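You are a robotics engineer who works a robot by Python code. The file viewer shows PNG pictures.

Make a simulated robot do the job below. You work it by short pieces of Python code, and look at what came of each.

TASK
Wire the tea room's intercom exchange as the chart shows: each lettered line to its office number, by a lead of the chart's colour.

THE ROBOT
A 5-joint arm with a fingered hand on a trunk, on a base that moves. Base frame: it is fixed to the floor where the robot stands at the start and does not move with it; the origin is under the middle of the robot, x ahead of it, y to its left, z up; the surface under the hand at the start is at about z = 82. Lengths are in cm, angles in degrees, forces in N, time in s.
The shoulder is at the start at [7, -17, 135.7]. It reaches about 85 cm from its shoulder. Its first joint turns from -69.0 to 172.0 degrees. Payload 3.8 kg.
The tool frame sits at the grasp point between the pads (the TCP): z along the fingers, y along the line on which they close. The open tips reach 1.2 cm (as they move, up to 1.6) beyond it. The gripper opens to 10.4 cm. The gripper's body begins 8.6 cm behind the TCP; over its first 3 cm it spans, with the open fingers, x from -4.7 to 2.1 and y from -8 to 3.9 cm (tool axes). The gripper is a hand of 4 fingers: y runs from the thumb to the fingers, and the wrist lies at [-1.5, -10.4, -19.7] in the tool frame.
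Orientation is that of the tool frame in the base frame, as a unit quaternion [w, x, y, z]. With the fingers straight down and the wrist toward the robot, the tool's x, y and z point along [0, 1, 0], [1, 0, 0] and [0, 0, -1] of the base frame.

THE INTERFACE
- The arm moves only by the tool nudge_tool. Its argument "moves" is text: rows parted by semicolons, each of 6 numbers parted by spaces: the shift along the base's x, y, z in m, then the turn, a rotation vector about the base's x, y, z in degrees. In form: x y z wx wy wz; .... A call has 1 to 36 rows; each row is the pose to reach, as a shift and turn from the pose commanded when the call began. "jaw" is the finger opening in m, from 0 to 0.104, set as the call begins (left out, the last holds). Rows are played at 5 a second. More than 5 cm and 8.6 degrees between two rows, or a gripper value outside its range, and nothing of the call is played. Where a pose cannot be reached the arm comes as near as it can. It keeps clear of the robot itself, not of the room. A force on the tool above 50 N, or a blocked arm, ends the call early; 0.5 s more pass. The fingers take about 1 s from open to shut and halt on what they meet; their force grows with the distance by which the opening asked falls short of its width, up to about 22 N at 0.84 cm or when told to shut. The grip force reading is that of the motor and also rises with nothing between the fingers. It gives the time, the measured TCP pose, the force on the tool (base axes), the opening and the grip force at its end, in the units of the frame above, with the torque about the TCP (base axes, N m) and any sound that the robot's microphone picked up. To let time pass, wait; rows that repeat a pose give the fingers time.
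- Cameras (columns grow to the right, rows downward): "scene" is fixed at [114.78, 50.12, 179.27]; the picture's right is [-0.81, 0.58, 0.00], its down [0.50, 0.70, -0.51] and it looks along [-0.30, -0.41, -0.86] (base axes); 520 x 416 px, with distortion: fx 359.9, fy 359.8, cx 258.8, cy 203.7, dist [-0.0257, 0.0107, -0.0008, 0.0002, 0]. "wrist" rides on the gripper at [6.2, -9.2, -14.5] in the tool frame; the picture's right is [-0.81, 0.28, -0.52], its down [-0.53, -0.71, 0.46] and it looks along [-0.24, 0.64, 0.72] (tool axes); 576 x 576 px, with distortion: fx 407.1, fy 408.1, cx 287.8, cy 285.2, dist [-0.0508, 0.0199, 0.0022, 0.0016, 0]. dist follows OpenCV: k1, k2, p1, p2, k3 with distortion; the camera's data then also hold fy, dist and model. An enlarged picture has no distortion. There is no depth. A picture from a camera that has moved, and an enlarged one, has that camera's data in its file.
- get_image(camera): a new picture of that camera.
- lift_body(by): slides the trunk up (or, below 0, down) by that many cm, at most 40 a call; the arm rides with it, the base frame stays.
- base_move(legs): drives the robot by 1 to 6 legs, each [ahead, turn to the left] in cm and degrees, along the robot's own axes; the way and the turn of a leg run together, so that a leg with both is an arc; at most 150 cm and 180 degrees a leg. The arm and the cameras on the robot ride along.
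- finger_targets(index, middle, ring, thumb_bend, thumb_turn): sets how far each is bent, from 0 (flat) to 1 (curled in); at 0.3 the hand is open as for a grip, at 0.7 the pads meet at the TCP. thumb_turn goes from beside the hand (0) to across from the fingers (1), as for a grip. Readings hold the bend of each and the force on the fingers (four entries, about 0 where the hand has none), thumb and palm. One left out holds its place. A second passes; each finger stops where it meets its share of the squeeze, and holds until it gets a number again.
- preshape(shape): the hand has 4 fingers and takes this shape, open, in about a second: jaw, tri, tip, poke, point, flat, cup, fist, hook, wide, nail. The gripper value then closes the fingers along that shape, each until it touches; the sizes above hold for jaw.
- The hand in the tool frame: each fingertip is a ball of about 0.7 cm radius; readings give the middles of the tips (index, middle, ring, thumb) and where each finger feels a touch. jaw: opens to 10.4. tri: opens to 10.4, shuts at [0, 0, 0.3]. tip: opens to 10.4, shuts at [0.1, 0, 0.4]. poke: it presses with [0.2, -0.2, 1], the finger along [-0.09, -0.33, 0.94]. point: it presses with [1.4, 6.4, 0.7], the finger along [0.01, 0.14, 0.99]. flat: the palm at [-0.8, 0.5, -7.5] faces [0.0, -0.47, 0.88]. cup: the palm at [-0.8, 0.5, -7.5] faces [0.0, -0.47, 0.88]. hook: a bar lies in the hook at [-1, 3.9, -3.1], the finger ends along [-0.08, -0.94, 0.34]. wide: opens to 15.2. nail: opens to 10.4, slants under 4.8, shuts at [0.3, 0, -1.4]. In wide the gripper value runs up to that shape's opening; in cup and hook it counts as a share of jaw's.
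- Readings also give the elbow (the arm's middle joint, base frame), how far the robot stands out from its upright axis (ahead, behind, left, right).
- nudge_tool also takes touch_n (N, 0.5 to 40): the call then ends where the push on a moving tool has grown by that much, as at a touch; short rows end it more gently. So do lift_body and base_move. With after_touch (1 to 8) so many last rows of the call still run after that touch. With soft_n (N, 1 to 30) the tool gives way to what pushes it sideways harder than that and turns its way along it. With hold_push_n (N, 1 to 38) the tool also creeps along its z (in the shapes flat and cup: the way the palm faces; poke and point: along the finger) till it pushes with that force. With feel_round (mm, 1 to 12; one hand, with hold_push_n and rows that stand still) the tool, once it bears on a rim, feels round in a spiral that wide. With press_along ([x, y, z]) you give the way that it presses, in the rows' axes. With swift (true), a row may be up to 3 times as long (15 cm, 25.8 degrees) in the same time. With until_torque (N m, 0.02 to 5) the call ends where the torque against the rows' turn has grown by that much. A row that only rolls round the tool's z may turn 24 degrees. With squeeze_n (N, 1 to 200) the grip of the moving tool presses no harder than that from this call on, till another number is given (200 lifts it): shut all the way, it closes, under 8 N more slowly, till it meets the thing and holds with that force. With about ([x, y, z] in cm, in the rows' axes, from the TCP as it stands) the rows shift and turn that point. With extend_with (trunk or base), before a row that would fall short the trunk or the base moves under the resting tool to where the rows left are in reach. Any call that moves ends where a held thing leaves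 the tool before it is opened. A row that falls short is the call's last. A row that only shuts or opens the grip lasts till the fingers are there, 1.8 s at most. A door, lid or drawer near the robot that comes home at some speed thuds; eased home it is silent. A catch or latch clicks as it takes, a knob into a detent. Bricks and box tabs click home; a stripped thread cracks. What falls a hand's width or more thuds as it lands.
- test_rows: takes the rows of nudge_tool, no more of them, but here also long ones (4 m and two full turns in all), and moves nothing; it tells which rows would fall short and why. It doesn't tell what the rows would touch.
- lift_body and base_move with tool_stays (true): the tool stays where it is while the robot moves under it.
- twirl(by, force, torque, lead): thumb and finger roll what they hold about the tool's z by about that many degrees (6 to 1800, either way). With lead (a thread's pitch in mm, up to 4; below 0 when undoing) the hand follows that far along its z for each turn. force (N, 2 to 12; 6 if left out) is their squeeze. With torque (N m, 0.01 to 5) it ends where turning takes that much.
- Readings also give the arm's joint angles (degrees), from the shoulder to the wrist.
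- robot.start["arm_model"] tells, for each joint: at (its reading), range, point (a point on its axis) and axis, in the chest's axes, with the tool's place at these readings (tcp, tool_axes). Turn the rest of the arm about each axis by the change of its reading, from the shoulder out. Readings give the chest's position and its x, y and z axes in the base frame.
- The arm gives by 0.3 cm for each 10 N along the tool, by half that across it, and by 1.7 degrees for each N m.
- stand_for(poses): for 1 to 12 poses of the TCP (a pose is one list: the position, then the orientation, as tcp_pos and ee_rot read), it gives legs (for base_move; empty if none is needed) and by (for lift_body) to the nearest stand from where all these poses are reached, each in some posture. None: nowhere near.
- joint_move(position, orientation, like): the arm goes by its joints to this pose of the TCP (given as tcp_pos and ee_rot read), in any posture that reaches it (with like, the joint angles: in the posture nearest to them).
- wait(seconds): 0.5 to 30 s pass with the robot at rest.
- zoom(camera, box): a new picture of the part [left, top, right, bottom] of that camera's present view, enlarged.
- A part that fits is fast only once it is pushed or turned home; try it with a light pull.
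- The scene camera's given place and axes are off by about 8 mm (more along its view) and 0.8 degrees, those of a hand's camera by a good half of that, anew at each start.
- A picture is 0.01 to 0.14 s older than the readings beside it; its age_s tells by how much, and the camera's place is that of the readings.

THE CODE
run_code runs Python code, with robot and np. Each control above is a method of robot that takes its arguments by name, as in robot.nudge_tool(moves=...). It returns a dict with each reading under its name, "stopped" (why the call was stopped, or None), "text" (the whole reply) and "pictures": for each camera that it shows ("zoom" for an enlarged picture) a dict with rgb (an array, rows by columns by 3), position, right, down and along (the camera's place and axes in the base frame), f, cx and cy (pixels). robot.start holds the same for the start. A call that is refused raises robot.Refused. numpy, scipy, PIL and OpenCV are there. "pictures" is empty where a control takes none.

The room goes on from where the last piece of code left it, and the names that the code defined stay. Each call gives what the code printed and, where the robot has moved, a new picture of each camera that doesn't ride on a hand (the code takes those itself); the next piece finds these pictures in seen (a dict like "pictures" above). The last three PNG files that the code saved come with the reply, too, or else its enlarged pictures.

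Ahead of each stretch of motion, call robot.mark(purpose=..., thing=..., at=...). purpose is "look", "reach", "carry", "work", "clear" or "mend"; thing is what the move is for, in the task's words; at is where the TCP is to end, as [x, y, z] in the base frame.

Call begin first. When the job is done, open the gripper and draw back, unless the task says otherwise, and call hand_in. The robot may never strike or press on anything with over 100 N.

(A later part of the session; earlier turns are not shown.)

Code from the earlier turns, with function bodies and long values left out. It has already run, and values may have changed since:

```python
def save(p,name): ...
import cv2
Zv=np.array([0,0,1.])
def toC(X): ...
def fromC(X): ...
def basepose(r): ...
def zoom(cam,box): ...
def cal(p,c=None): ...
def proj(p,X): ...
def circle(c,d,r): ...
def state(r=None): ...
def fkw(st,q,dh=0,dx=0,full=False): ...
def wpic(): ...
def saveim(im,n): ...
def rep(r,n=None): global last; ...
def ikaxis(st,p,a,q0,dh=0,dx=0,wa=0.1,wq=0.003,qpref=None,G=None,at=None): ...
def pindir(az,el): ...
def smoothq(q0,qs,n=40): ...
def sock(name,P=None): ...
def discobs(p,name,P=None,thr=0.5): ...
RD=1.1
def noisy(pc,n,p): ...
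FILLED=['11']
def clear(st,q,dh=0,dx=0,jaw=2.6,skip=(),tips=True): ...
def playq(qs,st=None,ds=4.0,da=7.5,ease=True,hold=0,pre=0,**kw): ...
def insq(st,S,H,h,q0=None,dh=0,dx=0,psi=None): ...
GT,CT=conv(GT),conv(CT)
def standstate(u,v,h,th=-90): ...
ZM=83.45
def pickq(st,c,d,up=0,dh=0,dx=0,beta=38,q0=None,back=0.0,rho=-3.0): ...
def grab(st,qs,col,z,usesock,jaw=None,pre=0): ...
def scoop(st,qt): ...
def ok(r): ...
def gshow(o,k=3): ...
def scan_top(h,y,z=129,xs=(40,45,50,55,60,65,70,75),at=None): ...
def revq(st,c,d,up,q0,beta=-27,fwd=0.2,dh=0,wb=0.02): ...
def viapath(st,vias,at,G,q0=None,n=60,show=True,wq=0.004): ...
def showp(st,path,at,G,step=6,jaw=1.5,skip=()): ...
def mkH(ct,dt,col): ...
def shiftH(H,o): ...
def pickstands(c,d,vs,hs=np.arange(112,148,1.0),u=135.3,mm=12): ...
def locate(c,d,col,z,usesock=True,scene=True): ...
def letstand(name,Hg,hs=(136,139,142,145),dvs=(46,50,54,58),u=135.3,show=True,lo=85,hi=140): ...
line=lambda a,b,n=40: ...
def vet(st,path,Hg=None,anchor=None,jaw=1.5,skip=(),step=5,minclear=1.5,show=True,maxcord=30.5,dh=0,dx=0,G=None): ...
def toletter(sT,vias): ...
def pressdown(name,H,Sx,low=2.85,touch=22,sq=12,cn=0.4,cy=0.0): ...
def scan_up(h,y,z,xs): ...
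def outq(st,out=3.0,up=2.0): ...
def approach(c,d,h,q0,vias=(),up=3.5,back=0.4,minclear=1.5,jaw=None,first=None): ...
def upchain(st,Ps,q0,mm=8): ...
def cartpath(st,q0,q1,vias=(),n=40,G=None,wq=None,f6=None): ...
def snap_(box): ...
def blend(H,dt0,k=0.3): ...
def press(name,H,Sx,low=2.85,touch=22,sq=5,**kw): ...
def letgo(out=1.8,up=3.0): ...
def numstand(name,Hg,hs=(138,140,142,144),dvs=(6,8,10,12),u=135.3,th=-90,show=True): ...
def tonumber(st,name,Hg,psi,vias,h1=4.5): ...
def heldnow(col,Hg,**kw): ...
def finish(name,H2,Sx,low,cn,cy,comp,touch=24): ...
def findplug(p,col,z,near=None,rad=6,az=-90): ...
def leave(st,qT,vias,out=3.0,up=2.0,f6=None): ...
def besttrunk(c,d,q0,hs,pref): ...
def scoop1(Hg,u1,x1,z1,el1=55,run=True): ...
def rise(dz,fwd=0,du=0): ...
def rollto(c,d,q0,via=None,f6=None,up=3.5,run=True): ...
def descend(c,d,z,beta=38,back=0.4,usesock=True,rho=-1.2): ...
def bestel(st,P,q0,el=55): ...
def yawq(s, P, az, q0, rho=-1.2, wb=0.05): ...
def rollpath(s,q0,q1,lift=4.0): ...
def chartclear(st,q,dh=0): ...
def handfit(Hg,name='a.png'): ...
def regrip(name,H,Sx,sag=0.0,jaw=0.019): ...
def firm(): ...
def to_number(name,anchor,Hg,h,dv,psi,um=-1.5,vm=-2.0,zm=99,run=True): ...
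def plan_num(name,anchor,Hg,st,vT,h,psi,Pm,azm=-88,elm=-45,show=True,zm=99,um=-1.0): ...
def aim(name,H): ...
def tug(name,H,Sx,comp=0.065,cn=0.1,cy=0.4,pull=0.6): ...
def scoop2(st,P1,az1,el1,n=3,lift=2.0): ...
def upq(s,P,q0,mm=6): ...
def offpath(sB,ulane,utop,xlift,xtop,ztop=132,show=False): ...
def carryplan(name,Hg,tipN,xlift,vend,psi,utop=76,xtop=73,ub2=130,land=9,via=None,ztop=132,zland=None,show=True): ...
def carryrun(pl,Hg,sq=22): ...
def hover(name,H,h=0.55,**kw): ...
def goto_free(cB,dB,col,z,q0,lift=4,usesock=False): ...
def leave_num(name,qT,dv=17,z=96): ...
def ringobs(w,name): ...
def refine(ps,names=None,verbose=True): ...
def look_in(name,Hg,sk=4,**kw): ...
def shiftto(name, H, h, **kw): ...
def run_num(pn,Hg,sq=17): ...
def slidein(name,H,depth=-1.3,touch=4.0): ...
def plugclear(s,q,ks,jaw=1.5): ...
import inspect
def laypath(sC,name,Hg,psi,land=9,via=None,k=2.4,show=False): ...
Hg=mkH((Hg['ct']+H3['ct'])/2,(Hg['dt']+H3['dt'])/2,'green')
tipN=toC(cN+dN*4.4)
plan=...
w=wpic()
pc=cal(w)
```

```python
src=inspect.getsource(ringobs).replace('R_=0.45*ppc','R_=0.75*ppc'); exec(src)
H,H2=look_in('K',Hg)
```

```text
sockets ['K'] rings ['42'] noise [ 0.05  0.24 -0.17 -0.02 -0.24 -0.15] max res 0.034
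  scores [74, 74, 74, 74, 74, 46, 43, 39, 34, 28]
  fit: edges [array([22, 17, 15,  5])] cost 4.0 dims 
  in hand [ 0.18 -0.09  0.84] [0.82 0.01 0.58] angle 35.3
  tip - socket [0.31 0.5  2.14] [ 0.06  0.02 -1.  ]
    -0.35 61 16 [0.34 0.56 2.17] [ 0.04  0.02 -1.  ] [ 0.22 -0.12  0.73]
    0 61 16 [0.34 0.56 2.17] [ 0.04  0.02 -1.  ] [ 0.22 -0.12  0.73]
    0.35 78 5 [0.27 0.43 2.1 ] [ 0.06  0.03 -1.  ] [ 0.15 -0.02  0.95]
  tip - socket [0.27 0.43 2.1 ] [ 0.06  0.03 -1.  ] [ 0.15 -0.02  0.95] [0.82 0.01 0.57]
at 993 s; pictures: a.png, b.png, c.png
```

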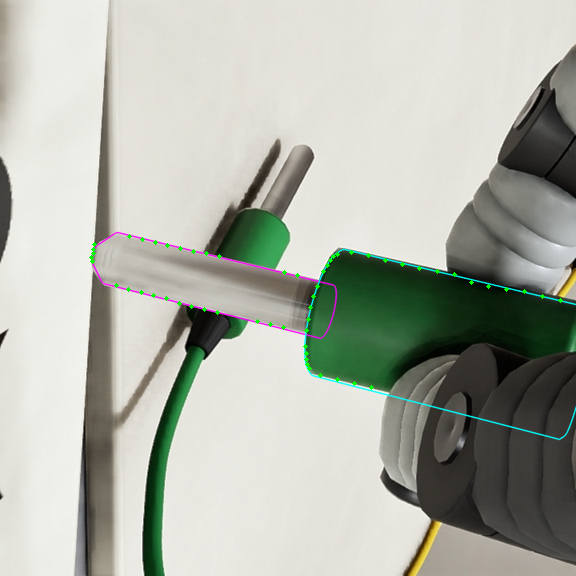

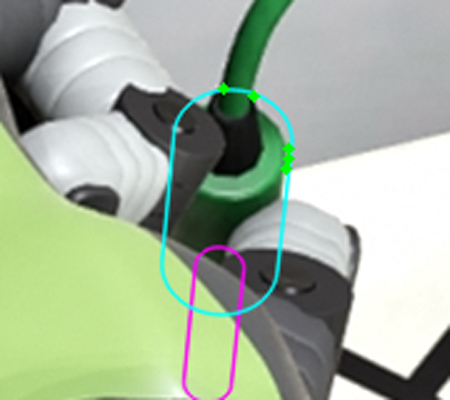

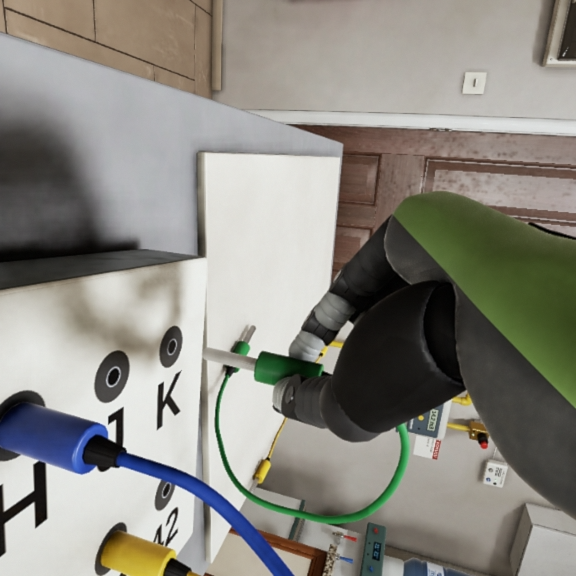

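```python
w=wpic()
z=zoom('wrist',[60,300,210,450]); pz=cal(z); im=z['rgb'].copy(); n=refine([w]); pn_=noisy(pz,n,z)
for k in ('K','J'):
    for r_ in (0.43,RD):
        cv2.polylines(im,[np.round(proj(pn_,circle(sock(k),Zv,r_))).astype(np.int32)],True,(255,0,0),1)
saveim(im,'a.png')
print(toC(sock('J')),toC(sock('K')),toC(sock('H')),toC(sock('G')))
print(ringobs(w,'J'))
```

```text
sockets ['K'] rings ['42'] noise [ 0.05  0.24 -0.17 -0.02 -0.24 -0.15] max res 0.035
[79.55 33.67 86.93] [78.99 29.24 86.93] [80.11 38.1  86.93] [80.67 42.54 86.93]
None
at 993 s; pictures: a.png
```

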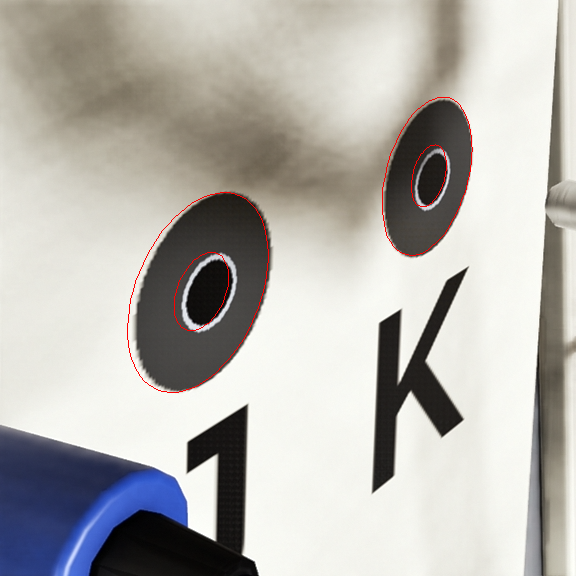

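```python
src2=src.replace('def ringobs(w,name):','def ringobs_(w,name,rr=0.43):').replace('(0.43,0.27,0.62)','(rr,0.25,0.62)'); exec(src2)
for k in ('K','J','42'):
    for rr in (0.43,0.41,0.39,0.37):
        m=ringobs_(w,k,rr); print(k,rr,None if not m else (round(m['score'],2),round(m['frac'],2),m['uv'].round(1)))
```

```text
K 0.43 (np.float32(0.46), np.float64(0.77), array([328.2, 291.4]))
K 0.41 (np.float32(0.8), np.float64(1.0), array([331.2, 291.2]))
K 0.39 (np.float32(0.9), np.float64(1.0), array([331.2, 290.9]))
K 0.37 (np.float32(0.77), np.float64(1.0), array([331.2, 290.9]))
J 0.43 None
J 0.41 (np.float32(0.84), np.float64(1.0), array([353.1, 284.1]))
J 0.39 (np.float32(0.9), np.float64(1.0), array([353.1, 284.1]))
J 0.37 (np.float32(0.88), np.float64(1.0), array([353.4, 283.9]))
42 0.43 (np.float32(0.44), np.float64(0.73), array([331., 275.]))
42 0.41 (np.float32(0.7), np.float64(0.92), array([328.5, 278.5]))
42 0.39 (np.float32(0.83), np.float64(1.0), array([328.2, 279.2]))
42 0.37 (np.float32(0.67), np.float64(1.0), array([328.5, 278.5]))
at 993 s; pictures: 1510_zoom.png, 1511_zoom.png, 1512_zoom.png
```

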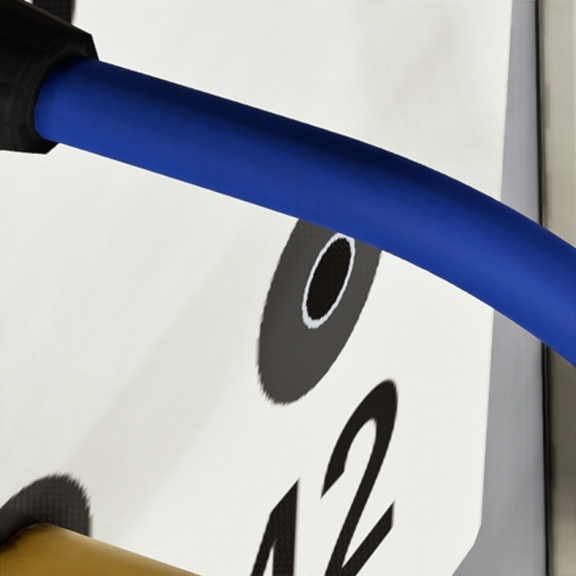

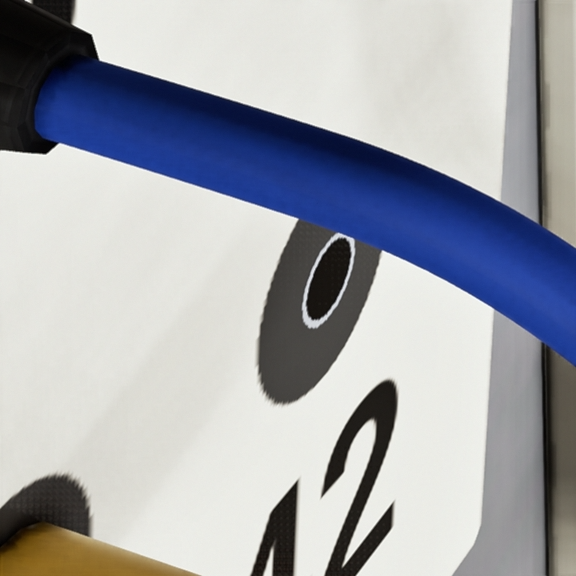

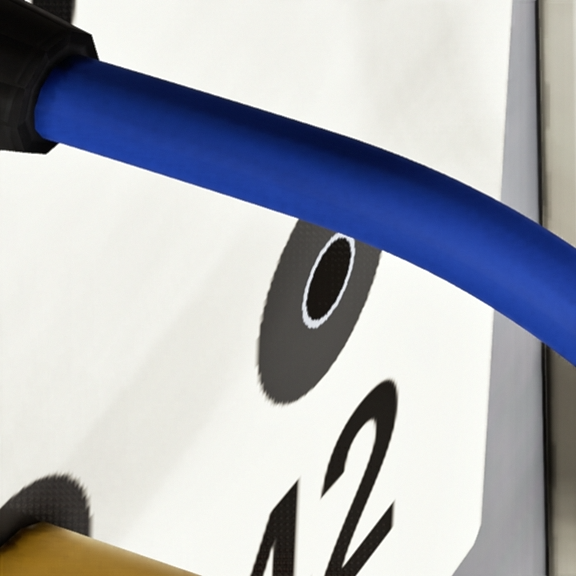

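```python
def ringobs(w,name): return ringobs_(w,name,0.39)
H,H2=look_in('K',Hg)
robot.mark(purpose='work',thing='green plug into line K',at=[round(float(x),1) for x in sock('K')+Zv*3])
H,H2=hover('K',H,h=0.5); aim('K',H2)
```

```text
sockets ['K'] rings ['J', '42'] noise [ 0.05  0.22 -0.24 -0.08 -0.04 -0.04] max res 0.057
  scores [73, 73, 73, 73, 73, 42, 42, 39, 33, 30]
  fit: edges [array([22, 17, 15,  5])] cost 4.0 dims 
  in hand [ 0.18 -0.1   0.84] [0.82 0.01 0.58] angle 35.3
  tip - socket [0.31 0.47 2.08] [ 0.05  0.02 -1.  ]
    -0.35 72 15 [0.32 0.52 2.1 ] [ 0.04  0.01 -1.  ] [ 0.21 -0.12  0.76]
    0 70 17 [0.32 0.51 2.1 ] [ 0.04  0.01 -1.  ] [ 0.21 -0.11  0.76]
    0.35 78 7 [0.25 0.39 2.03] [ 0.05  0.03 -1.  ] [ 0.15 -0.01  0.96]
  tip - socket [0.32 0.51 2.1 ] [ 0.04  0.01 -1.  ] [ 0.21 -0.11  0.76] [0.81 0.01 0.59]
  path [-17.  45.  90. -16. -17.] [-16.  44.  89. -16. -19.] err 0.0 margin 49
[4] t=994.3 stop=None tcpC=[79.56 29.54 92.81] F=[0.8, 0.1, 0.2] M=[-0.01, 0.01, 0.01] w=0.98 g=8.8 q=[-16.5  44.2  89.  -15.8 -18.4] base=[129.2  76.1 -89.8 140. ]
   ['finger forces: [8.1, 0.0, 0.0, 0.1, 8.1, 0.0]', 'touch: [[-0.01, 0.79, 0.39], -, -, [0.03, -0.68, 0.42]]']
   miss [0.04 0.06 0.32] [0.05 0.03 0.06]
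  sockets ['42', 'K'] rings ['J'] noise [ 0.15  0.24 -0.14 -0.07  0.03 -0.07] max res 0.041
  scores [76, 76, 75, 75, 73, 38, 34, 32, 32, 31]
  fit: edges [array([23, 16, 15,  5])] cost 3.7 dims 
  in hand [ 0.21 -0.14  0.76] [0.81 0.02 0.59] angle 36.0
  tip - socket [0.08 0.19 0.71] [-0.01 -0.01 -1.  ]
    -0.35 77 14 [0.07 0.17 0.7 ] [-0.01 -0.01 -1.  ] [ 0.2  -0.12  0.77]
    0 69 26 [0.04 0.15 0.69] [-0.02 -0.   -1.  ] [ 0.2  -0.07  0.8 ]
    0.35 78 13 [-0.01  0.02  0.63] [-0. -0. -1.] [ 0.14 -0.02  0.97]
  tip - socket [0.04 0.15 0.69] [-0.02 -0.   -1.  ] [ 0.2  -0.07  0.8 ] [0.81 0.   0.59]
at 994 s; pictures: scene, a.png, b.png, c.png
```

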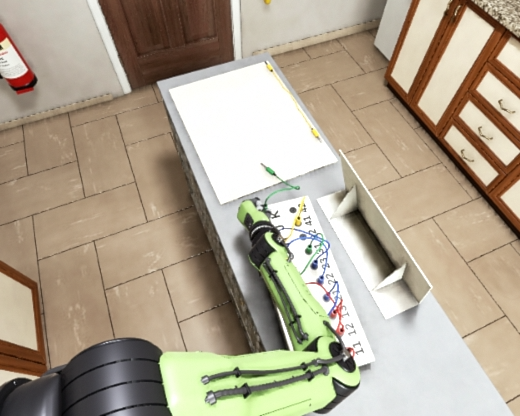

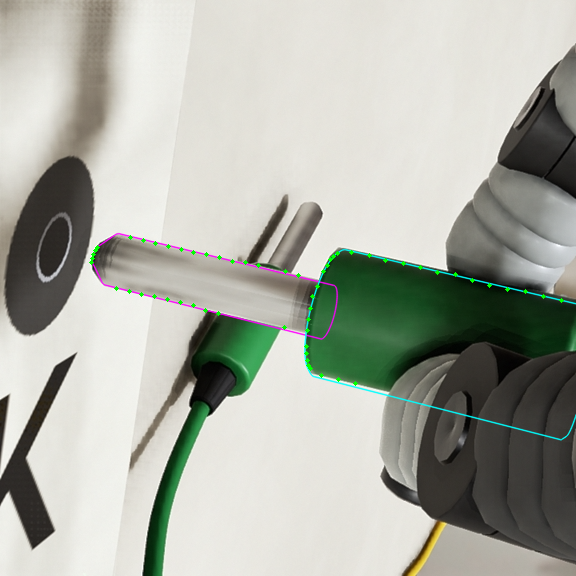

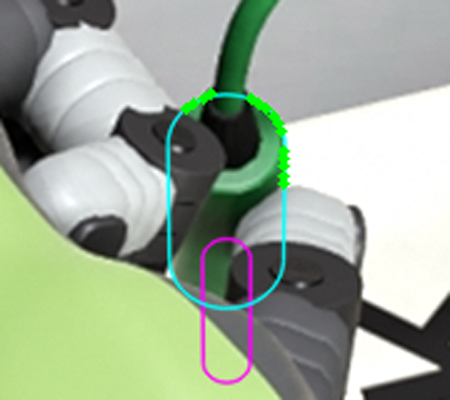

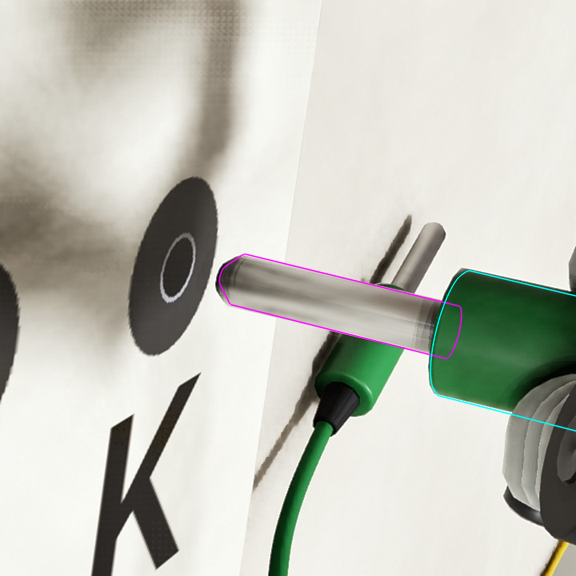

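```python
H3=shiftH(H2,0.08); print(toC(H3['tip']-sock('K')),H3['ct'])
assert np.hypot(*toC(H3['tip']-sock('K'))[:2])<np.hypot(*toC(H2['tip']-sock('K'))[:2])
H2=H3; Sx=slidein('K',H2)
```

```text
[0.01 0.08 0.67] [ 0.17 -0.03  0.86]
  path [-16.  44.  89. -17. -17.] [-14.  41.  85. -14. -20.] err 0.0 margin 50
[9] t=996.6 stop=None tcpC=[79.34 29.37 90.94] F=[0.4, -0.3, 3.3] M=[-0.03, 0.02, -0.01] w=1.0 g=15.6 q=[-14.   41.   84.8 -14.3 -20.3] base=[129.1  76.1 -89.8 140.3]
   ['finger forces: [10.3, 0.0, 0.0, 0.0, 10.3, 0.0]', 'touch: [[0.06, 0.79, 0.41], -, -, [-0.03, -0.67, 0.44]]']
[[0.15, 1.2, 0.35], [-0.77, -0.34, -5.86], [-2.58, -0.37, -6.62], [-0.03, -1.23, 0.26]]
  sockets [] rings ['J', '42'] noise [-0.01  0.25 -0.12  0.   -0.   -0.03] max res 0.003
  gap 1.82 pinch - socket [0.36 0.02 3.57]
at 997 s; pictures: scene, a.png
```

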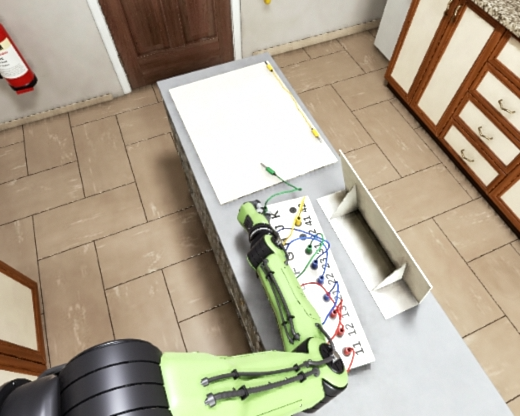

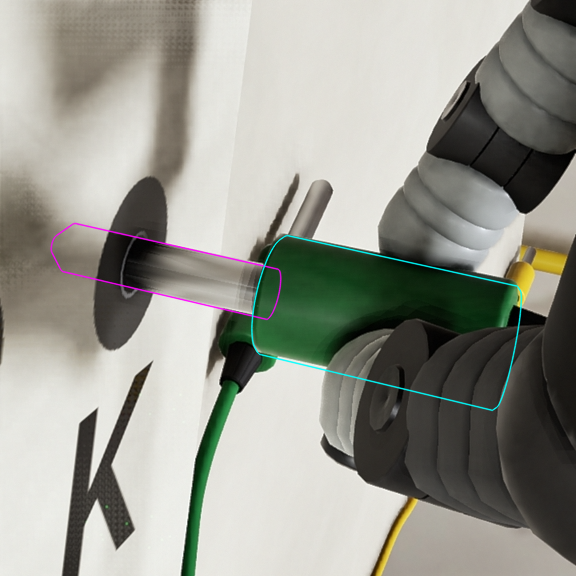

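```python
Sx=regrip('K',H2,Sx,sag=-0.1)
```

```text
path [-15.  43.  87. -16. -18.] [-16.  44.  89. -17. -17.] err 0.0 margin 50
[5] t=998.9 stop=None tcpC=[78.89 29.3  93.08] F=[0.6, -1.0, 0.2] M=[-0.02, 0.04, -0.03] w=1.81 g=0.0 q=[-15.9  44.5  88.9 -17.1 -16.4] base=[129.   76.  -89.8 140.2]
   ['finger forces: [0.0, 0.0, 0.0, 0.1, 0.0, 0.0]']
   miss [-0.25 -0.08  0.15] [ 0.16 -0.08 -0.09]
  sockets ['42'] rings ['J'] noise [ 0.11  0.34 -0.09 -0.    0.12  0.01] max res 0.019
  gap 1.82 pinch - socket [0.06 0.16 5.67]
at 999 s; pictures: scene, a.png
```

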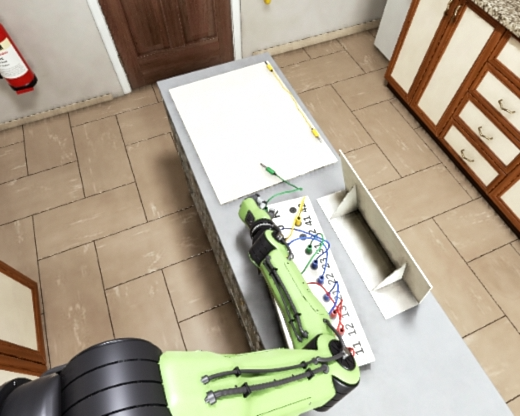

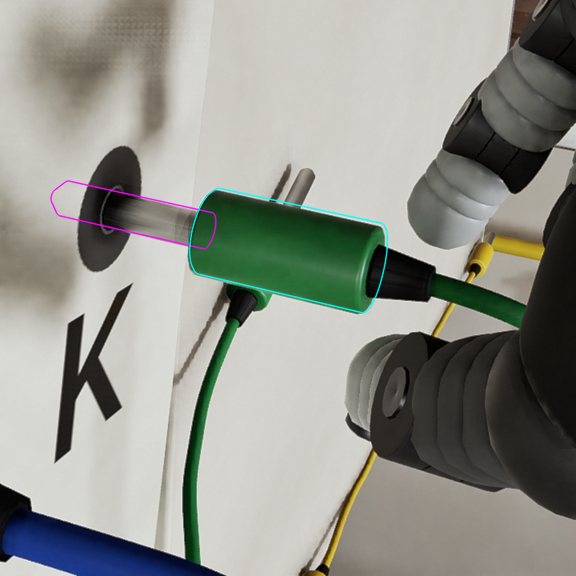

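```python
Sx=press('K',H2,Sx,low=2.35,touch=24,cn=0.1,cy=0.4)
```

```text
path [-15.  44.  88. -17. -17.] [-15.  44.  88. -17. -17.] err 0.0 margin 51
[6] t=1000.5 stop=None tcpC=[78.94 29.16 92.84] F=[0.1, -0.4, 0.6] M=[-0.02, 0.01, -0.02] w=0.0 g=4.7 q=[-15.2  43.9  88.4 -17.5 -16.9] base=[129.1  76.  -89.8 140.2]
   ['mean force: [0.26, 0.02, 0.35]', 'finger forces: [6.3, 0.0, 0.1, 0.0, 5.5, 0.0]', 'touch: [[0.17, 0.29, 0.51], -, -, [0.11, -0.36, 0.32]]']
   miss [-0.19 -0.22  0.07] [-0.05 -0.1  -0.26]
[[0.05, 0.62, 0.5], [-0.94, -0.29, -5.38], [-2.56, -0.64, -6.28], [0.05, -0.95, 0.44]]
[14] t=1003.5 stop=None tcpC=[79.2  29.2  90.66] F=[-0.7, -3.4, 14.3] M=[-0.13, 0.04, -0.01] w=0.0 g=4.9 q=[-13.8  40.8  83.1 -12.1 -20.5] base=[129.3  76.3 -89.8 140.2]
   ['finger forces: [14.0, 0.0, 0.1, 0.1, 5.8, 0.0]', 'touch: [[0.32, 0.58, 0.59], -, -, [-0.09, -0.21, 0.31]]', 'heard: snap']
   miss [ 0.2  -0.57  1.09] [-0.7   0.4   0.39]
[[0.09, 0.82, 0.48], [-0.92, -0.26, -5.72], [-2.49, -0.5, -6.44], [-0.32, -0.94, 0.27]]
  sockets [] rings ['J', '42'] noise [ 0.05  0.09 -0.16 -0.01  0.03 -0.01] max res 0.007
  gap -0.06 pinch - socket [0.13 0.02 3.31]
  force back,y -1.8 3.0 offset back,y 0.12 0.05
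at 1004 s; pictures: scene, a.png
```

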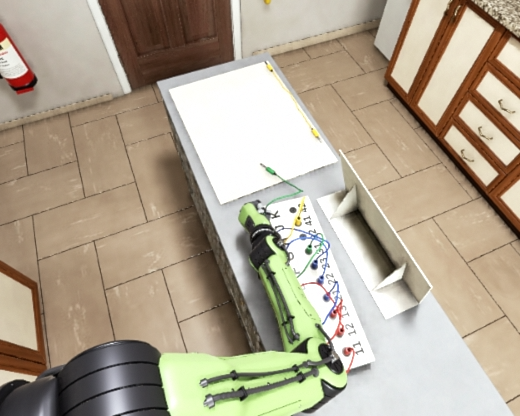

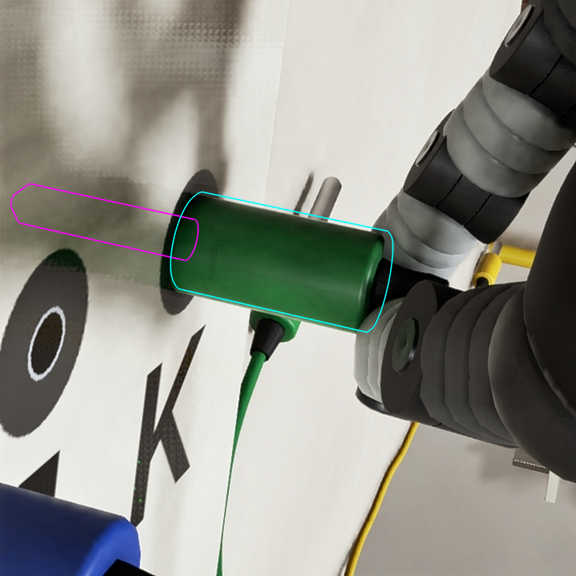

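```python
Sx=tug('K',H2,Sx,comp=0.055)
zs=zoom('scene',[240,150,320,214]); save(zs,'a.png')
cB,dB,E=findplug(zs,'green',ZM,near=fromC([70,10,ZM]),rad=5,az=-70)
pickstands(cB,dB,[44,46,48,50,52,54,56,58],u=129.1)
```

```text
[6] t=1004.8 stop=None tcpC=[78.94 29.27 91.32] F=[-1.9, -3.4, 0.0] M=[0.01, -0.02, 0.02] w=0.0 g=4.8 q=[-14.8  42.1  85.7 -14.8 -18.8] base=[129.   75.8 -89.8 140.1]
   ['mean force: [-0.68, -3.91, -0.03]', 'finger forces: [6.3, 0.0, 0.1, 0.0, 3.2, 0.0]', 'touch: [[0.16, 0.32, 0.52], -, -, [0.14, -0.16, 0.43]]']
   miss [-0.34  0.18 -1.05] [ 0.71 -0.5  -0.28]
  sockets [] rings ['J', '42'] noise [ 0.07  0.38 -0.18 -0.    0.03 -0.05] max res 0.007
  gap -0.06 pinch - socket [0.03 0.11 3.87]
  found [69.86 12.46 83.45] az -63.8 [112, 72, 65, 61, 49]
   v44 h140 (139-141) m39 q[-27.  50.  59.   8. 118.]
   v46 h137 (136-138) m35 q[-31.  55.  66.   2. 123.]
   v48 h135 (134-135) m35 q[-31.  58.  70.  -1. 126.]
   v50 h132 (131-132) m33 q[-33.  63.  75.  -5. 131.]
   v52 h129 (129-129) m30 q[-36.  69.  79.  -8. 138.]
   v54 h126 (126-126) m27 q[-38.  76.  83. -11. 145.]
at 1005 s; pictures: scene, b.png, a.png
```

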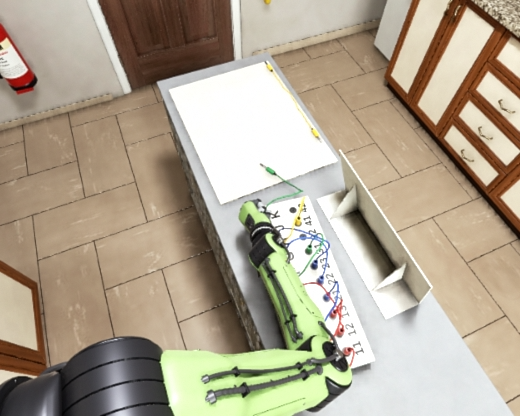

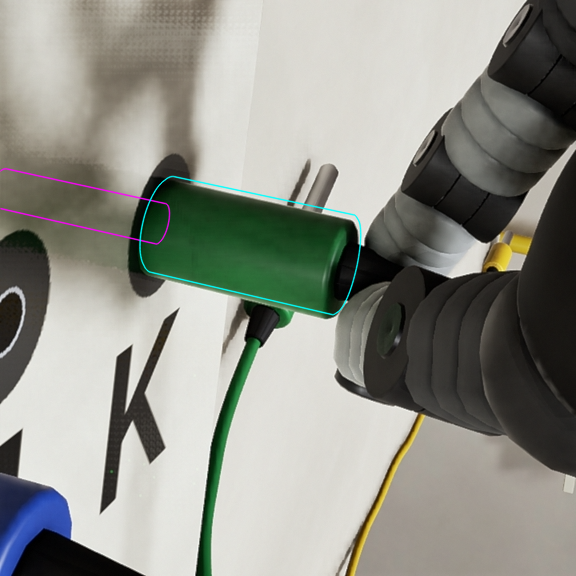

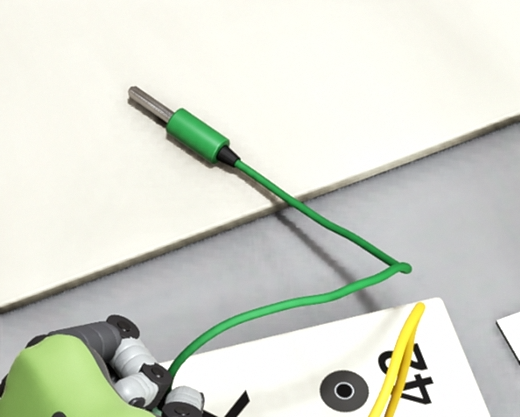

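```python
FILLED.append('K')
st=state(); q1=outq(st,2.4,3.0)
p,R=fkw(st,q1); P=toC(p+R@GT); q2=ikaxis(st,fromC(P+[3.0,0,5]),-Zv,q1,wa=0,wq=np.array([.01,.03,.01,.01,.1]))[0]
path=smoothq(st['q'],[q1,q2],16); assert vet(st,path,jaw=2.6,skip=('K',),show=False,minclear=0.5)
robot.mark(purpose='clear',thing='plug in line K',at=[round(float(x),1) for x in fkw(st,path[-1])[0]])
r=playq(path,st,ds=2.2,ease=False,pre=2,jaw=0.026,squeeze_n=8); assert not r['stopped']
save(wpic(),'b.png')
zs=zoom('scene',[235,150,335,230]); save(zs,'a.png')
cB,dB,E=findplug(zs,'green',ZM,near=fromC([70,12,ZM]),rad=4,az=-70)
st=state()
s=standstate(129.1,44.5,140.1,-89.8); s['q']=st['q']; print(toC(fkw(s,s['q'])[0]))
qP,ep,er=pickq(s,cB,dB,3.5,q0=np.array([-30,53,65,3,122.]),back=0.4,rho=-1.0); print(qP.round(),er.round(1))
vet(s,rollpath(s,s['q'],qP,lift=3),jaw=2.6,step=4)
q,ep,er=pickq(s,cB,dB,-0.2,q0=qP,back=0.4,rho=-1.0); print(q.round(),er.round(1),clear(s,q,tips=False),chartclear(s,q),chartclear(s,qP))
```

```text
vet {'cl': 3.2, 'cord': 0.0, 'tip': 99.0, 'dq': 2.7, 'm': 34.8} OK
[7] t=1008.0 stop=None tcpC=[84.02 30.76 99.55] F=[-0.5, 1.1, -0.3] M=[0.01, 0.01, -0.01] w=2.62 g=0.0 q=[-24.2  53.5 109.6 -31.1 -15.6] base=[129.1  76.  -89.8 140.1]
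   ['finger forces: [0.0, 0.0, 0.0, 0.1, 0.0, 0.1]']
   miss [0.02 0.22 0.44] [0.12 0.33 0.1 ]
  found [69.84 12.45 83.45] az -63.6 [97, 91, 66, 59, 37]
[84.19 -0.85 99.48]
[-34.  57.  65.   8. 124.] [ 2.4  3.5 -0.3]
    [-27.  57. 107. -27.  -1.] [82.3  0.1 97.5] az60 el-87 ('table', 13.9, 0) m 37 
    [-30.  60. 104. -23.  13.] [80.9  1.8 95.8] az13 el-78 ('table', 12.2, 6) m 36 
    [-32.  62. 100. -19.  27.] [79.6  3.3 94.2] az2 el-69 ('table', 10.5, 6) m 34 
    [-34.  64.  96. -15.  41.] [78.4  4.5 93. ] az-6 el-59 ('table', 9.2, 6) m 32 
    [-34.  64.  92. -11.  55.] [77.3  5.2 92.1] az-14 el-48 ('table', 8.2, 6) m 32 
    [-34.  64.  87.  -7.  69.] [76.1  5.8 91.4] az-22 el-38 ('table', 7.5, 6) m 32 
    [-34.  63.  82.  -3.  83.] [74.6  6.8 90.6] az-30 el-27 ('table', 6.8, 6) m 32 
    [-34.  62.  77.   0.  97.] [73.   8.3 89.7] az-38 el-18 ('table', 6.0, 6) m 32 
    [-34.  60.  71.   4. 111.] [71.2 10.2 88.5] az-48 el-8 ('table', 5.1, 6) m 32 
    [-34.  57.  65.   8. 124.] [69.7 12.8 86.9] az-60 el-0 ('table', 3.6, 0) m 32 
  vet {'cl': 3.6, 'cord': 0.0, 'tip': 99.0, 'dq': 3.6, 'm': 31.5} OK
[-26.  50.  57.   9. 116.] [ 0.1  0.1 -0. ] ('table', 0.9, 13) (np.float64(10.7), np.int64(18)) (np.float64(8.8), np.int64(20))
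at 1008 s; pictures: scene, b.png, a.png
```

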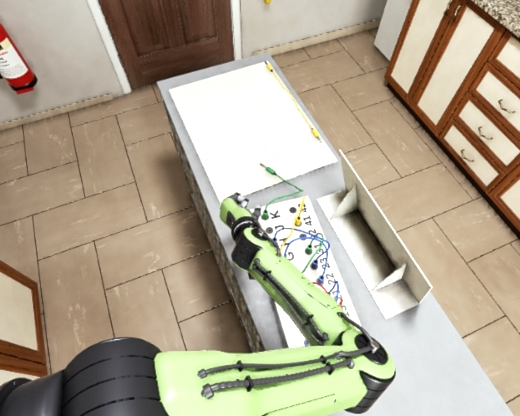

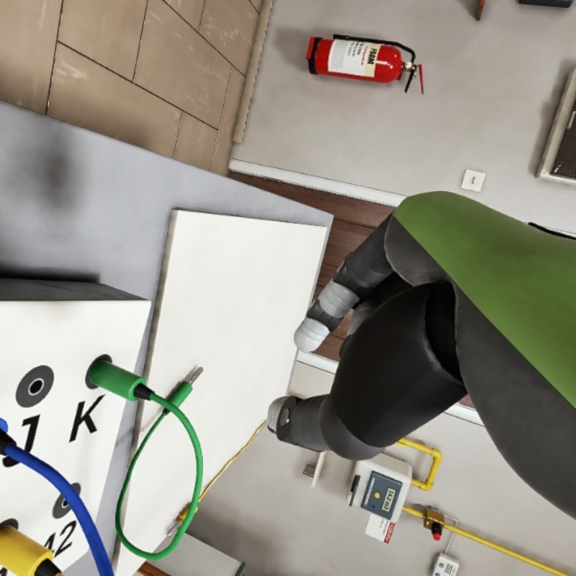

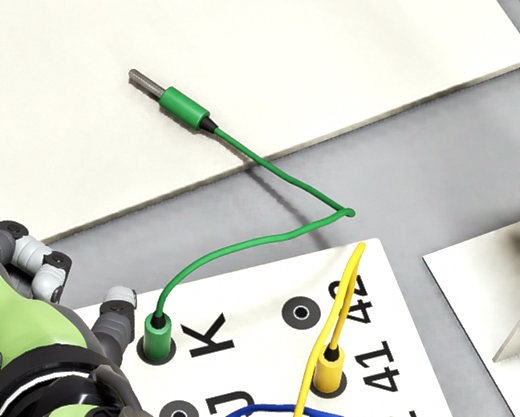

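```python
print(toC(np.array(last['elbow'])) if 'elbow' in last else list(last))
robot.mark(purpose='reach',thing='free plug of the green lead from line K',at=[round(float(x),1) for x in cB])
r=robot.base_move(legs=[[round(basepose(last)[1]-44.5,1),0]]); rep(r); assert not r['stopped']
c3,d3=goto_free(cB,dB,'green',ZM,[-30,53,65,3,122.],lift=3)
st,qs,e_=descend(c3,d3,ZM,usesock=False,rho=-0.8)
```

```text
[ 84.92  74.52 120.78]
[None] t=1010.5 stop=None tcpC=[83.8  -0.73 99.38] F=[0.3, 0.4, 1.1] M=[0.01, -0.01, -0.04] w=2.62 g=0.2 q=[-24.1  53.4 109.5 -31.1 -15.8] base=[129.1  44.2 -90.2 140.2]
   ['finger forces: [0.0, 0.0, 0.0, 0.0, 0.0, 0.0]']
[-34.  57.  65.   8. 124.] [ 2.2  3.2 -0.3]
    [-30.  60. 104. -23.  13.] [80.6  1.8 95.8] az12 el-78 ('table', 12.2, 6) m 36 
    [-34.  63.  96. -15.  41.] [78.2  4.5 93.1] az-6 el-59 ('table', 9.3, 6) m 32 
    [-34.  64.  87.  -8.  69.] [75.9  5.9 91.5] az-22 el-38 ('table', 7.6, 6) m 32 
    [-34.  62.  77.   0.  96.] [72.9  8.3 89.7] az-39 el-18 ('table', 6.1, 6) m 32 
    [-34.  57.  65.   8. 124.] [69.7 12.8 86.9] az-60 el-0 ('table', 3.6, 0) m 32 
  vet {'cl': 3.6, 'cord': 0.0, 'tip': 99.0, 'dq': 3.6, 'm': 31.8} OK
[20] t=1015.5 stop=None tcpC=[69.37 13.32 87.73] F=[-0.1, 0.1, 0.3] M=[-0.02, -0.01, 0.04] w=2.62 g=0.2 q=[-33.9  57.2  65.    7.9 123.9] base=[129.1  44.3 -90.2 140.1]
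   ['finger forces: [0.0, 0.0, 0.0, 0.0, 0.1, 0.0]']
   miss [-0.18  0.21  0.01] [ 0.11  0.01 -0.04]
  scores [86, 86, 86, 85, 54, 50, 48, 40, 31]
  fit: edges [array([28, 14, 15,  5])] cost 1.6 dims 
  moved by [ 0.09 -0.06 -0.  ] 0.3 now [69.93 12.39 83.45] -63.3
  from 3.35 side 0.03 [-26.  50.  58.   9. 115.] roll -0.8 yaw -0.0 pitch -0.0 ('table', 0.9, 13) margin 40
at 1016 s; pictures: scene, a.png, b.png
```

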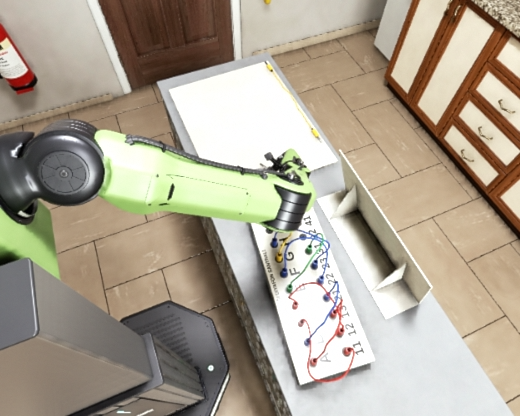

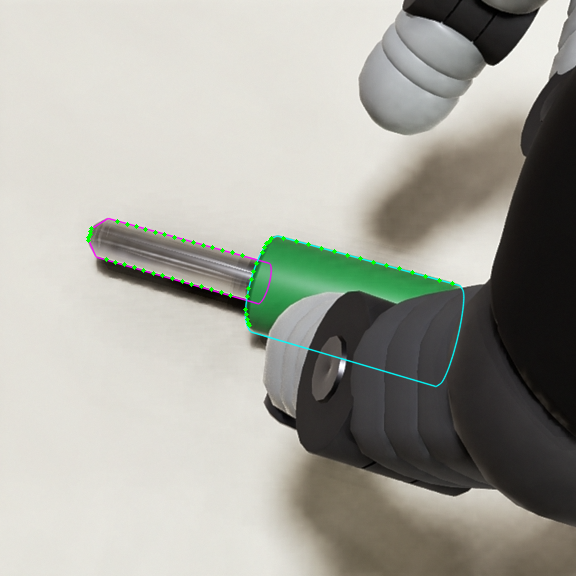

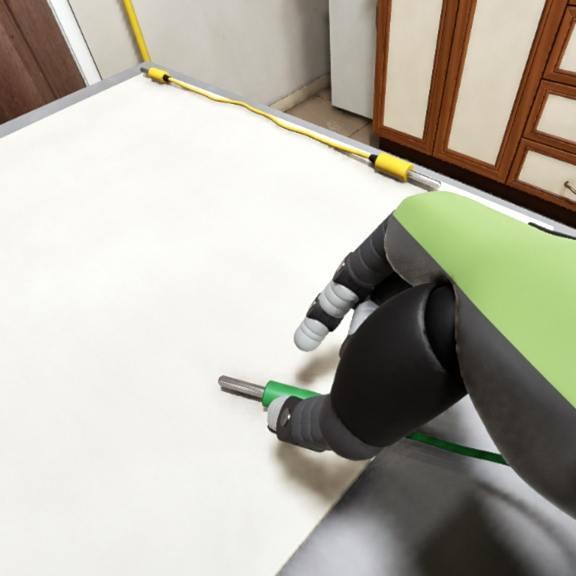

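```python
ct,dt=grab(st,qs,'green',ZM,False); Hg=mkH(ct,dt,'green')
numstand('32',Hg,hs=(141,143,145,147),dvs=(5.1,8),u=129.1)
```

```text
[17] t=1019.3 stop=stopped in row 16: the force on the tool changed by as much as was asked; the commanded pose now lies on the row's line, as far along as the tool got tcpC=[69.51 12.97 84.08] F=[0.2, -0.3, 3.0] M=[-0.02, 0.02, 0.03] w=2.55 g=0.1 q=[-25.9  49.4  57.4   8.4 115.5] base=[129.1  44.3 -90.2 140.1]
   ['finger forces: [2.0, 0.0, 0.0, 0.0, 0.1, 0.1]', 'touch: [[-0.48, 1.97, 1.08], -, -, -]', "stopped in row 16: the force on the tool changed by as much as was asked; the commanded pose now lies on the row's line, as far along as the tool got"]
[[0.03, 1.98, 0.46], [-0.82, -0.41, -4.77], [-2.48, -0.66, -5.49], [-0.07, -2.13, 0.28]]
  grip point over the axis -0.13 rho -0.8
[5] t=1020.7 stop=None tcpC=[69.38 13.08 83.96] F=[-0.7, -0.2, 4.8] M=[-0.02, 0.04, -0.02] w=1.06 g=8.7 q=[-25.4  49.2  56.8   8.7 115.1] base=[129.   44.4 -90.2 140.3]
   ['mean force: [-1.12, 0.13, 6.0]', 'finger forces: [11.5, 0.0, 0.0, 0.0, 8.1, 0.1]', 'touch: [[-0.05, 0.87, 0.73], -, -, [0.14, -0.78, 0.4]]']
   miss [-0.19  0.03  0.04] [-0.03  0.14 -0.01]
[[0.11, 1.28, 0.4], [-0.94, -0.33, -5.1], [-2.48, -0.72, -5.89], [0.16, -1.18, 0.3]] contacts outward [0.36 0.09]
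  scores [87, 87, 87, 55, 43, 41, 37, 35, 31, 30]
  fit: edges [array([28, 14, 15,  5])] cost 1.0 dims 
  in hand [ 0.26 -0.05  0.88] [ 0.79 -0.08  0.61] angle 37.8 height -0.01 0.005
  depth -0.23
   (141, 44.3, 20.0, 14, 0.0, ('41', 1.0, 2), array([ -36.,   48.,   91., -101.,   77.]))
   (141, 47.2, 16.0, 10, 0.0, ('41', 1.2, 2), array([ -27.,   46.,   86., -105.,   73.]))
   (143, 44.3, 14.0, 14, 0.0, ('41', 1.3, 2), array([ -29.,   45.,   83., -101.,   76.]))
   (143, 47.2, 10.0, 11, 0.0, ('41', 1.6, 12), array([ -21.,   43.,   77., -104.,   73.]))
   (145, 44.3, 8.0, 14, 0.0, ('41', 1.6, 12), array([ -23.,   42.,   74., -100.,   75.]))
   (145, 47.2, 4.0, 10, 0.0, ('41', 1.4, 8), array([ -14.,   41.,   66., -103.,   74.]))
   (147, 44.3, 2.0, 14, 0.0, ('41', 1.4, 8), array([-16.,  40.,  63., -98.,  76.]))
   (147, 47.2, -4.0, 11, 0.0, ('41', 1.0, 8), array([ -5.,  39.,  51., -99.,  74.]))
at 1021 s; pictures: scene, b.png
```

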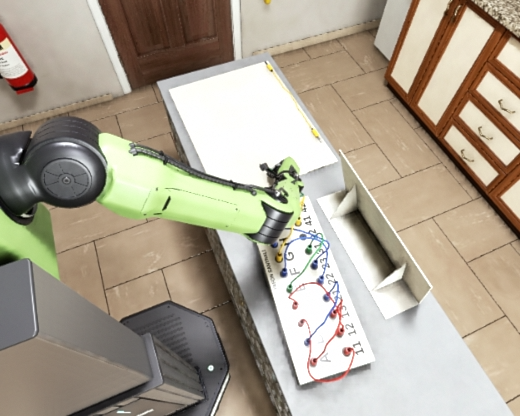

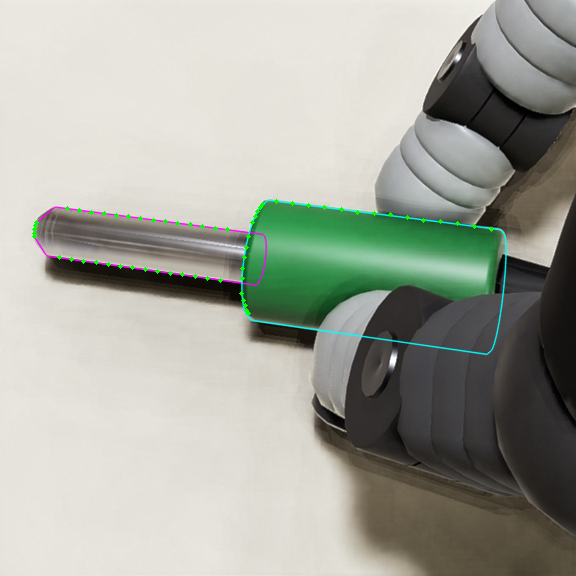

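```python
Hg=mkH(np.array([0.24,-0.03,0.88]),np.array([0.78,-0.05,0.62]),'green')
st=state(); S=sock('32'); Sc=toC(S); hb=basepose(last)[3]; dh=144-hb; s=dict(st); s['c']=st['c']+Zv*dh
def path32(s):
    qm,ep,ea=ikaxis(s,fromC([68.8,19,95.5]),pindir(-80,-40),np.array([-35,58,95,-60,105.]),wa=0.03,wq=0.01,at=Hg['dt']); print('mid',qm.round(),round(ea,1))
    qa,ep,ea=insq(s,S,Hg,2.0,psi=11); print('hover',qa.round(),round(ea,1))
    qh,ep,ea=ikaxis(s,S+Zv*4.2+fromC([-0.8,-0.3,0]),-Zv,qa,wa=0.01,wq=0.01,G=Hg['Gt'],at=Hg['dt'])
    return smoothq(s['q'],[qm]+cartpath(s,qm,qh,[(0.5,[67.6,30,96.5]),(0.78,[68.2,36.8,96.2])],n=9)+[qa],60)
p2=path32(s); vet(s,p2,Hg,'K',maxcord=33.5,step=4,minclear=0.8); print([float(chartclear(s,q)[0]) for q in p2[::6]])
```

```text
mid [-42.  65. 100. -67. 114.] 2.5
hover [-39.  50.  96. -99.  76.] 0.0
    [-26.  51.  64.  -2. 115.] [69.5 10.5 88.5] az-62 el-4 ('table', 5.3, 6) m 40  tip1.5 cord23
    [-27.  53.  71. -11. 115.] [69.7  9.4 89.8] az-63 el-8 ('table', 6.5, 6) m 39  tip2.4 cord24
    [-29.  55.  77. -21. 115.] [69.9  9.1 90.9] az-65 el-12 ('table', 7.5, 6) m 37  tip3.1 cord24
    [-30.  57.  82. -29. 115.] [70.1  9.6 91.8] az-67 el-17 ('table', 8.4, 6) m 36  tip3.7 cord23
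    [-32.  59.  87. -38. 115.] [70.1 10.7 92.5] az-69 el-22 ('table', 9.1, 6) m 34  tip4.0 cord22
    [-35.  60.  91. -46. 115.] [70.  12.3 93.2] az-71 el-27 ('table', 9.7, 6) m 31  tip4.3 cord21
    [-37.  62.  95. -53. 114.] [69.8 14.4 93.9] az-74 el-32 ('table', 10.3, 6) m 29  tip4.6 cord20
    [-39.  63.  98. -61. 114.] [69.3 16.7 94.7] az-77 el-37 ('chart', 10.9, 16) m 27  tip5.0 cord19
    [-42.  65. 101. -68. 114.] [68.7 19.3 95.6] az-82 el-43 ('chart', 9.8, 16) m 24  tip5.5 cord18
    [-45.  66. 102. -74. 106.] [68.  23.2 96.1] az-83 el-54 ('panel', 8.3, 6) m 21  tip5.3 cord17
    [-47.  64. 103. -81.  99.] [67.6 27.4 96.5] az-88 el-65 ('41', 7.3, 6) m 19  tip5.2 cord17
    [-47.  61. 102. -87.  92.] [67.7 31.9 96.5] az-97 el-74 ('41', 4.8, 6) m 19  tip4.9 cord18
    [-45.  58.  99. -93.  85.] [68.  36.2 96.2] az-118 el-82 ('41', 4.4, 6) m 21  tip4.5 cord19
    [-42.  54.  98. -99.  79.] [69.5 38.3 96.1] az-167 el-87 ('41', 5.0, 6) m 16  tip4.3 cord19
    [-39.  50.  96. -99.  76.] [71.6 39.4 93.8] az121 el-90 ('31', 3.4, 6) m 16  tip2.0 cord17
  vet {'cl': 3.4, 'cord': 23.8, 'tip': 0.7, 'dq': 2.6, 'm': 12.9} OK
[9.9, 11.9, 13.2, 13.6, 12.7, 11.2, 9.6, 8.1, 8.3, 9.3]
at 1021 s; pictures: none, as the robot has not moved
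```

```python
robot.mark(purpose='carry',thing='green lead, plug for office 32',at=[round(float(x),1) for x in S+Zv*7])
r=robot.lift_body(by=round(dh,1)); rep(r); ok(r)
st=state(); qm,ep,ea=ikaxis(st,fromC([67.8,25,96.2]),pindir(-85,-58),np.array([-46,65,102,-77,103.]),wa=0.03,wq=0.01,at=Hg['dt'])
p1=smoothq(st['q'],cartpath(st,st['q'],qm,[(0.55,[69,17,93.5])],n=6)); assert vet(st,p1,Hg,'K',maxcord=33.5,step=8,minclear=0.8)
r=playq(p1,st,squeeze_n=17); ok(r); print(r['fingertips'])
H3=handfit(Hg,'b.png'); save(wpic(),'a.png')
```

```text
[None] t=1021.8 stop=None tcpC=[69.62 13.05 87.47] F=[-0.2, 0.3, -0.6] M=[-0.02, 0.02, -0.02] w=0.88 g=3.7 q=[-25.4  48.9  56.8   8.6 114.9] base=[128.9  44.3 -90.2 143.9]
   ['finger forces: [3.7, 0.1, 0.0, 0.0, 3.7, 0.0]', 'touch: [[0.0, 0.79, 0.45], -, -, [0.06, -0.7, 0.38]]']
    [-34.  56.  70.  -5. 113.] [69.5 13.4 89.1] az-56 el-12 ('table', 5.8, 6) m 32  tip1.3 cord21
    [-42.  65.  82. -19. 111.] [69.3 14.7 91.3] az-52 el-25 ('table', 7.9, 6) m 24  tip2.5 cord21
    [-49.  71.  92. -36. 109.] [69.1 16.8 93.2] az-51 el-40 ('table', 9.7, 6) m 17  tip3.4 cord20
    [-50.  72. 100. -57. 107.] [68.7 19.9 95.1] az-61 el-52 ('panel', 8.9, 6) m 16  tip4.5 cord18
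    [-46.  66. 103. -77. 104.] [67.8 25.  96.2] az-85 el-58 ('panel', 8.0, 6) m 20  tip5.2 cord17
  vet {'cl': 3.8, 'cord': 22.1, 'tip': 0.2, 'dq': 2.7, 'm': 15.5} OK
[11] t=1024.6 stop=None tcpC=[68.3  24.75 96.84] F=[-0.4, 0.0, -0.2] M=[0.02, 0.01, -0.01] w=0.69 g=8.2 q=[-46.8  66.  103.  -76.9 104.7] base=[129.1  44.4 -90.2 143.9]
   ['finger forces: [7.5, 0.0, 0.0, 0.0, 7.5, 0.1]', 'touch: [[0.02, 0.71, 0.45], -, -, [0.12, -0.67, 0.39]]']
   miss [0.07 0.11 0.03] [-0.13 -0.1   0.21]
[[0.1, 1.07, 0.4], [-0.79, -0.17, -5.88], [-2.55, -0.33, -6.5], [0.17, -1.29, 0.34]]
  in hand [ 0.2  -0.02  1.04] [ 0.8  -0.02  0.59] depth -0.05
at 1025 s; pictures: scene, b.png, a.png
```

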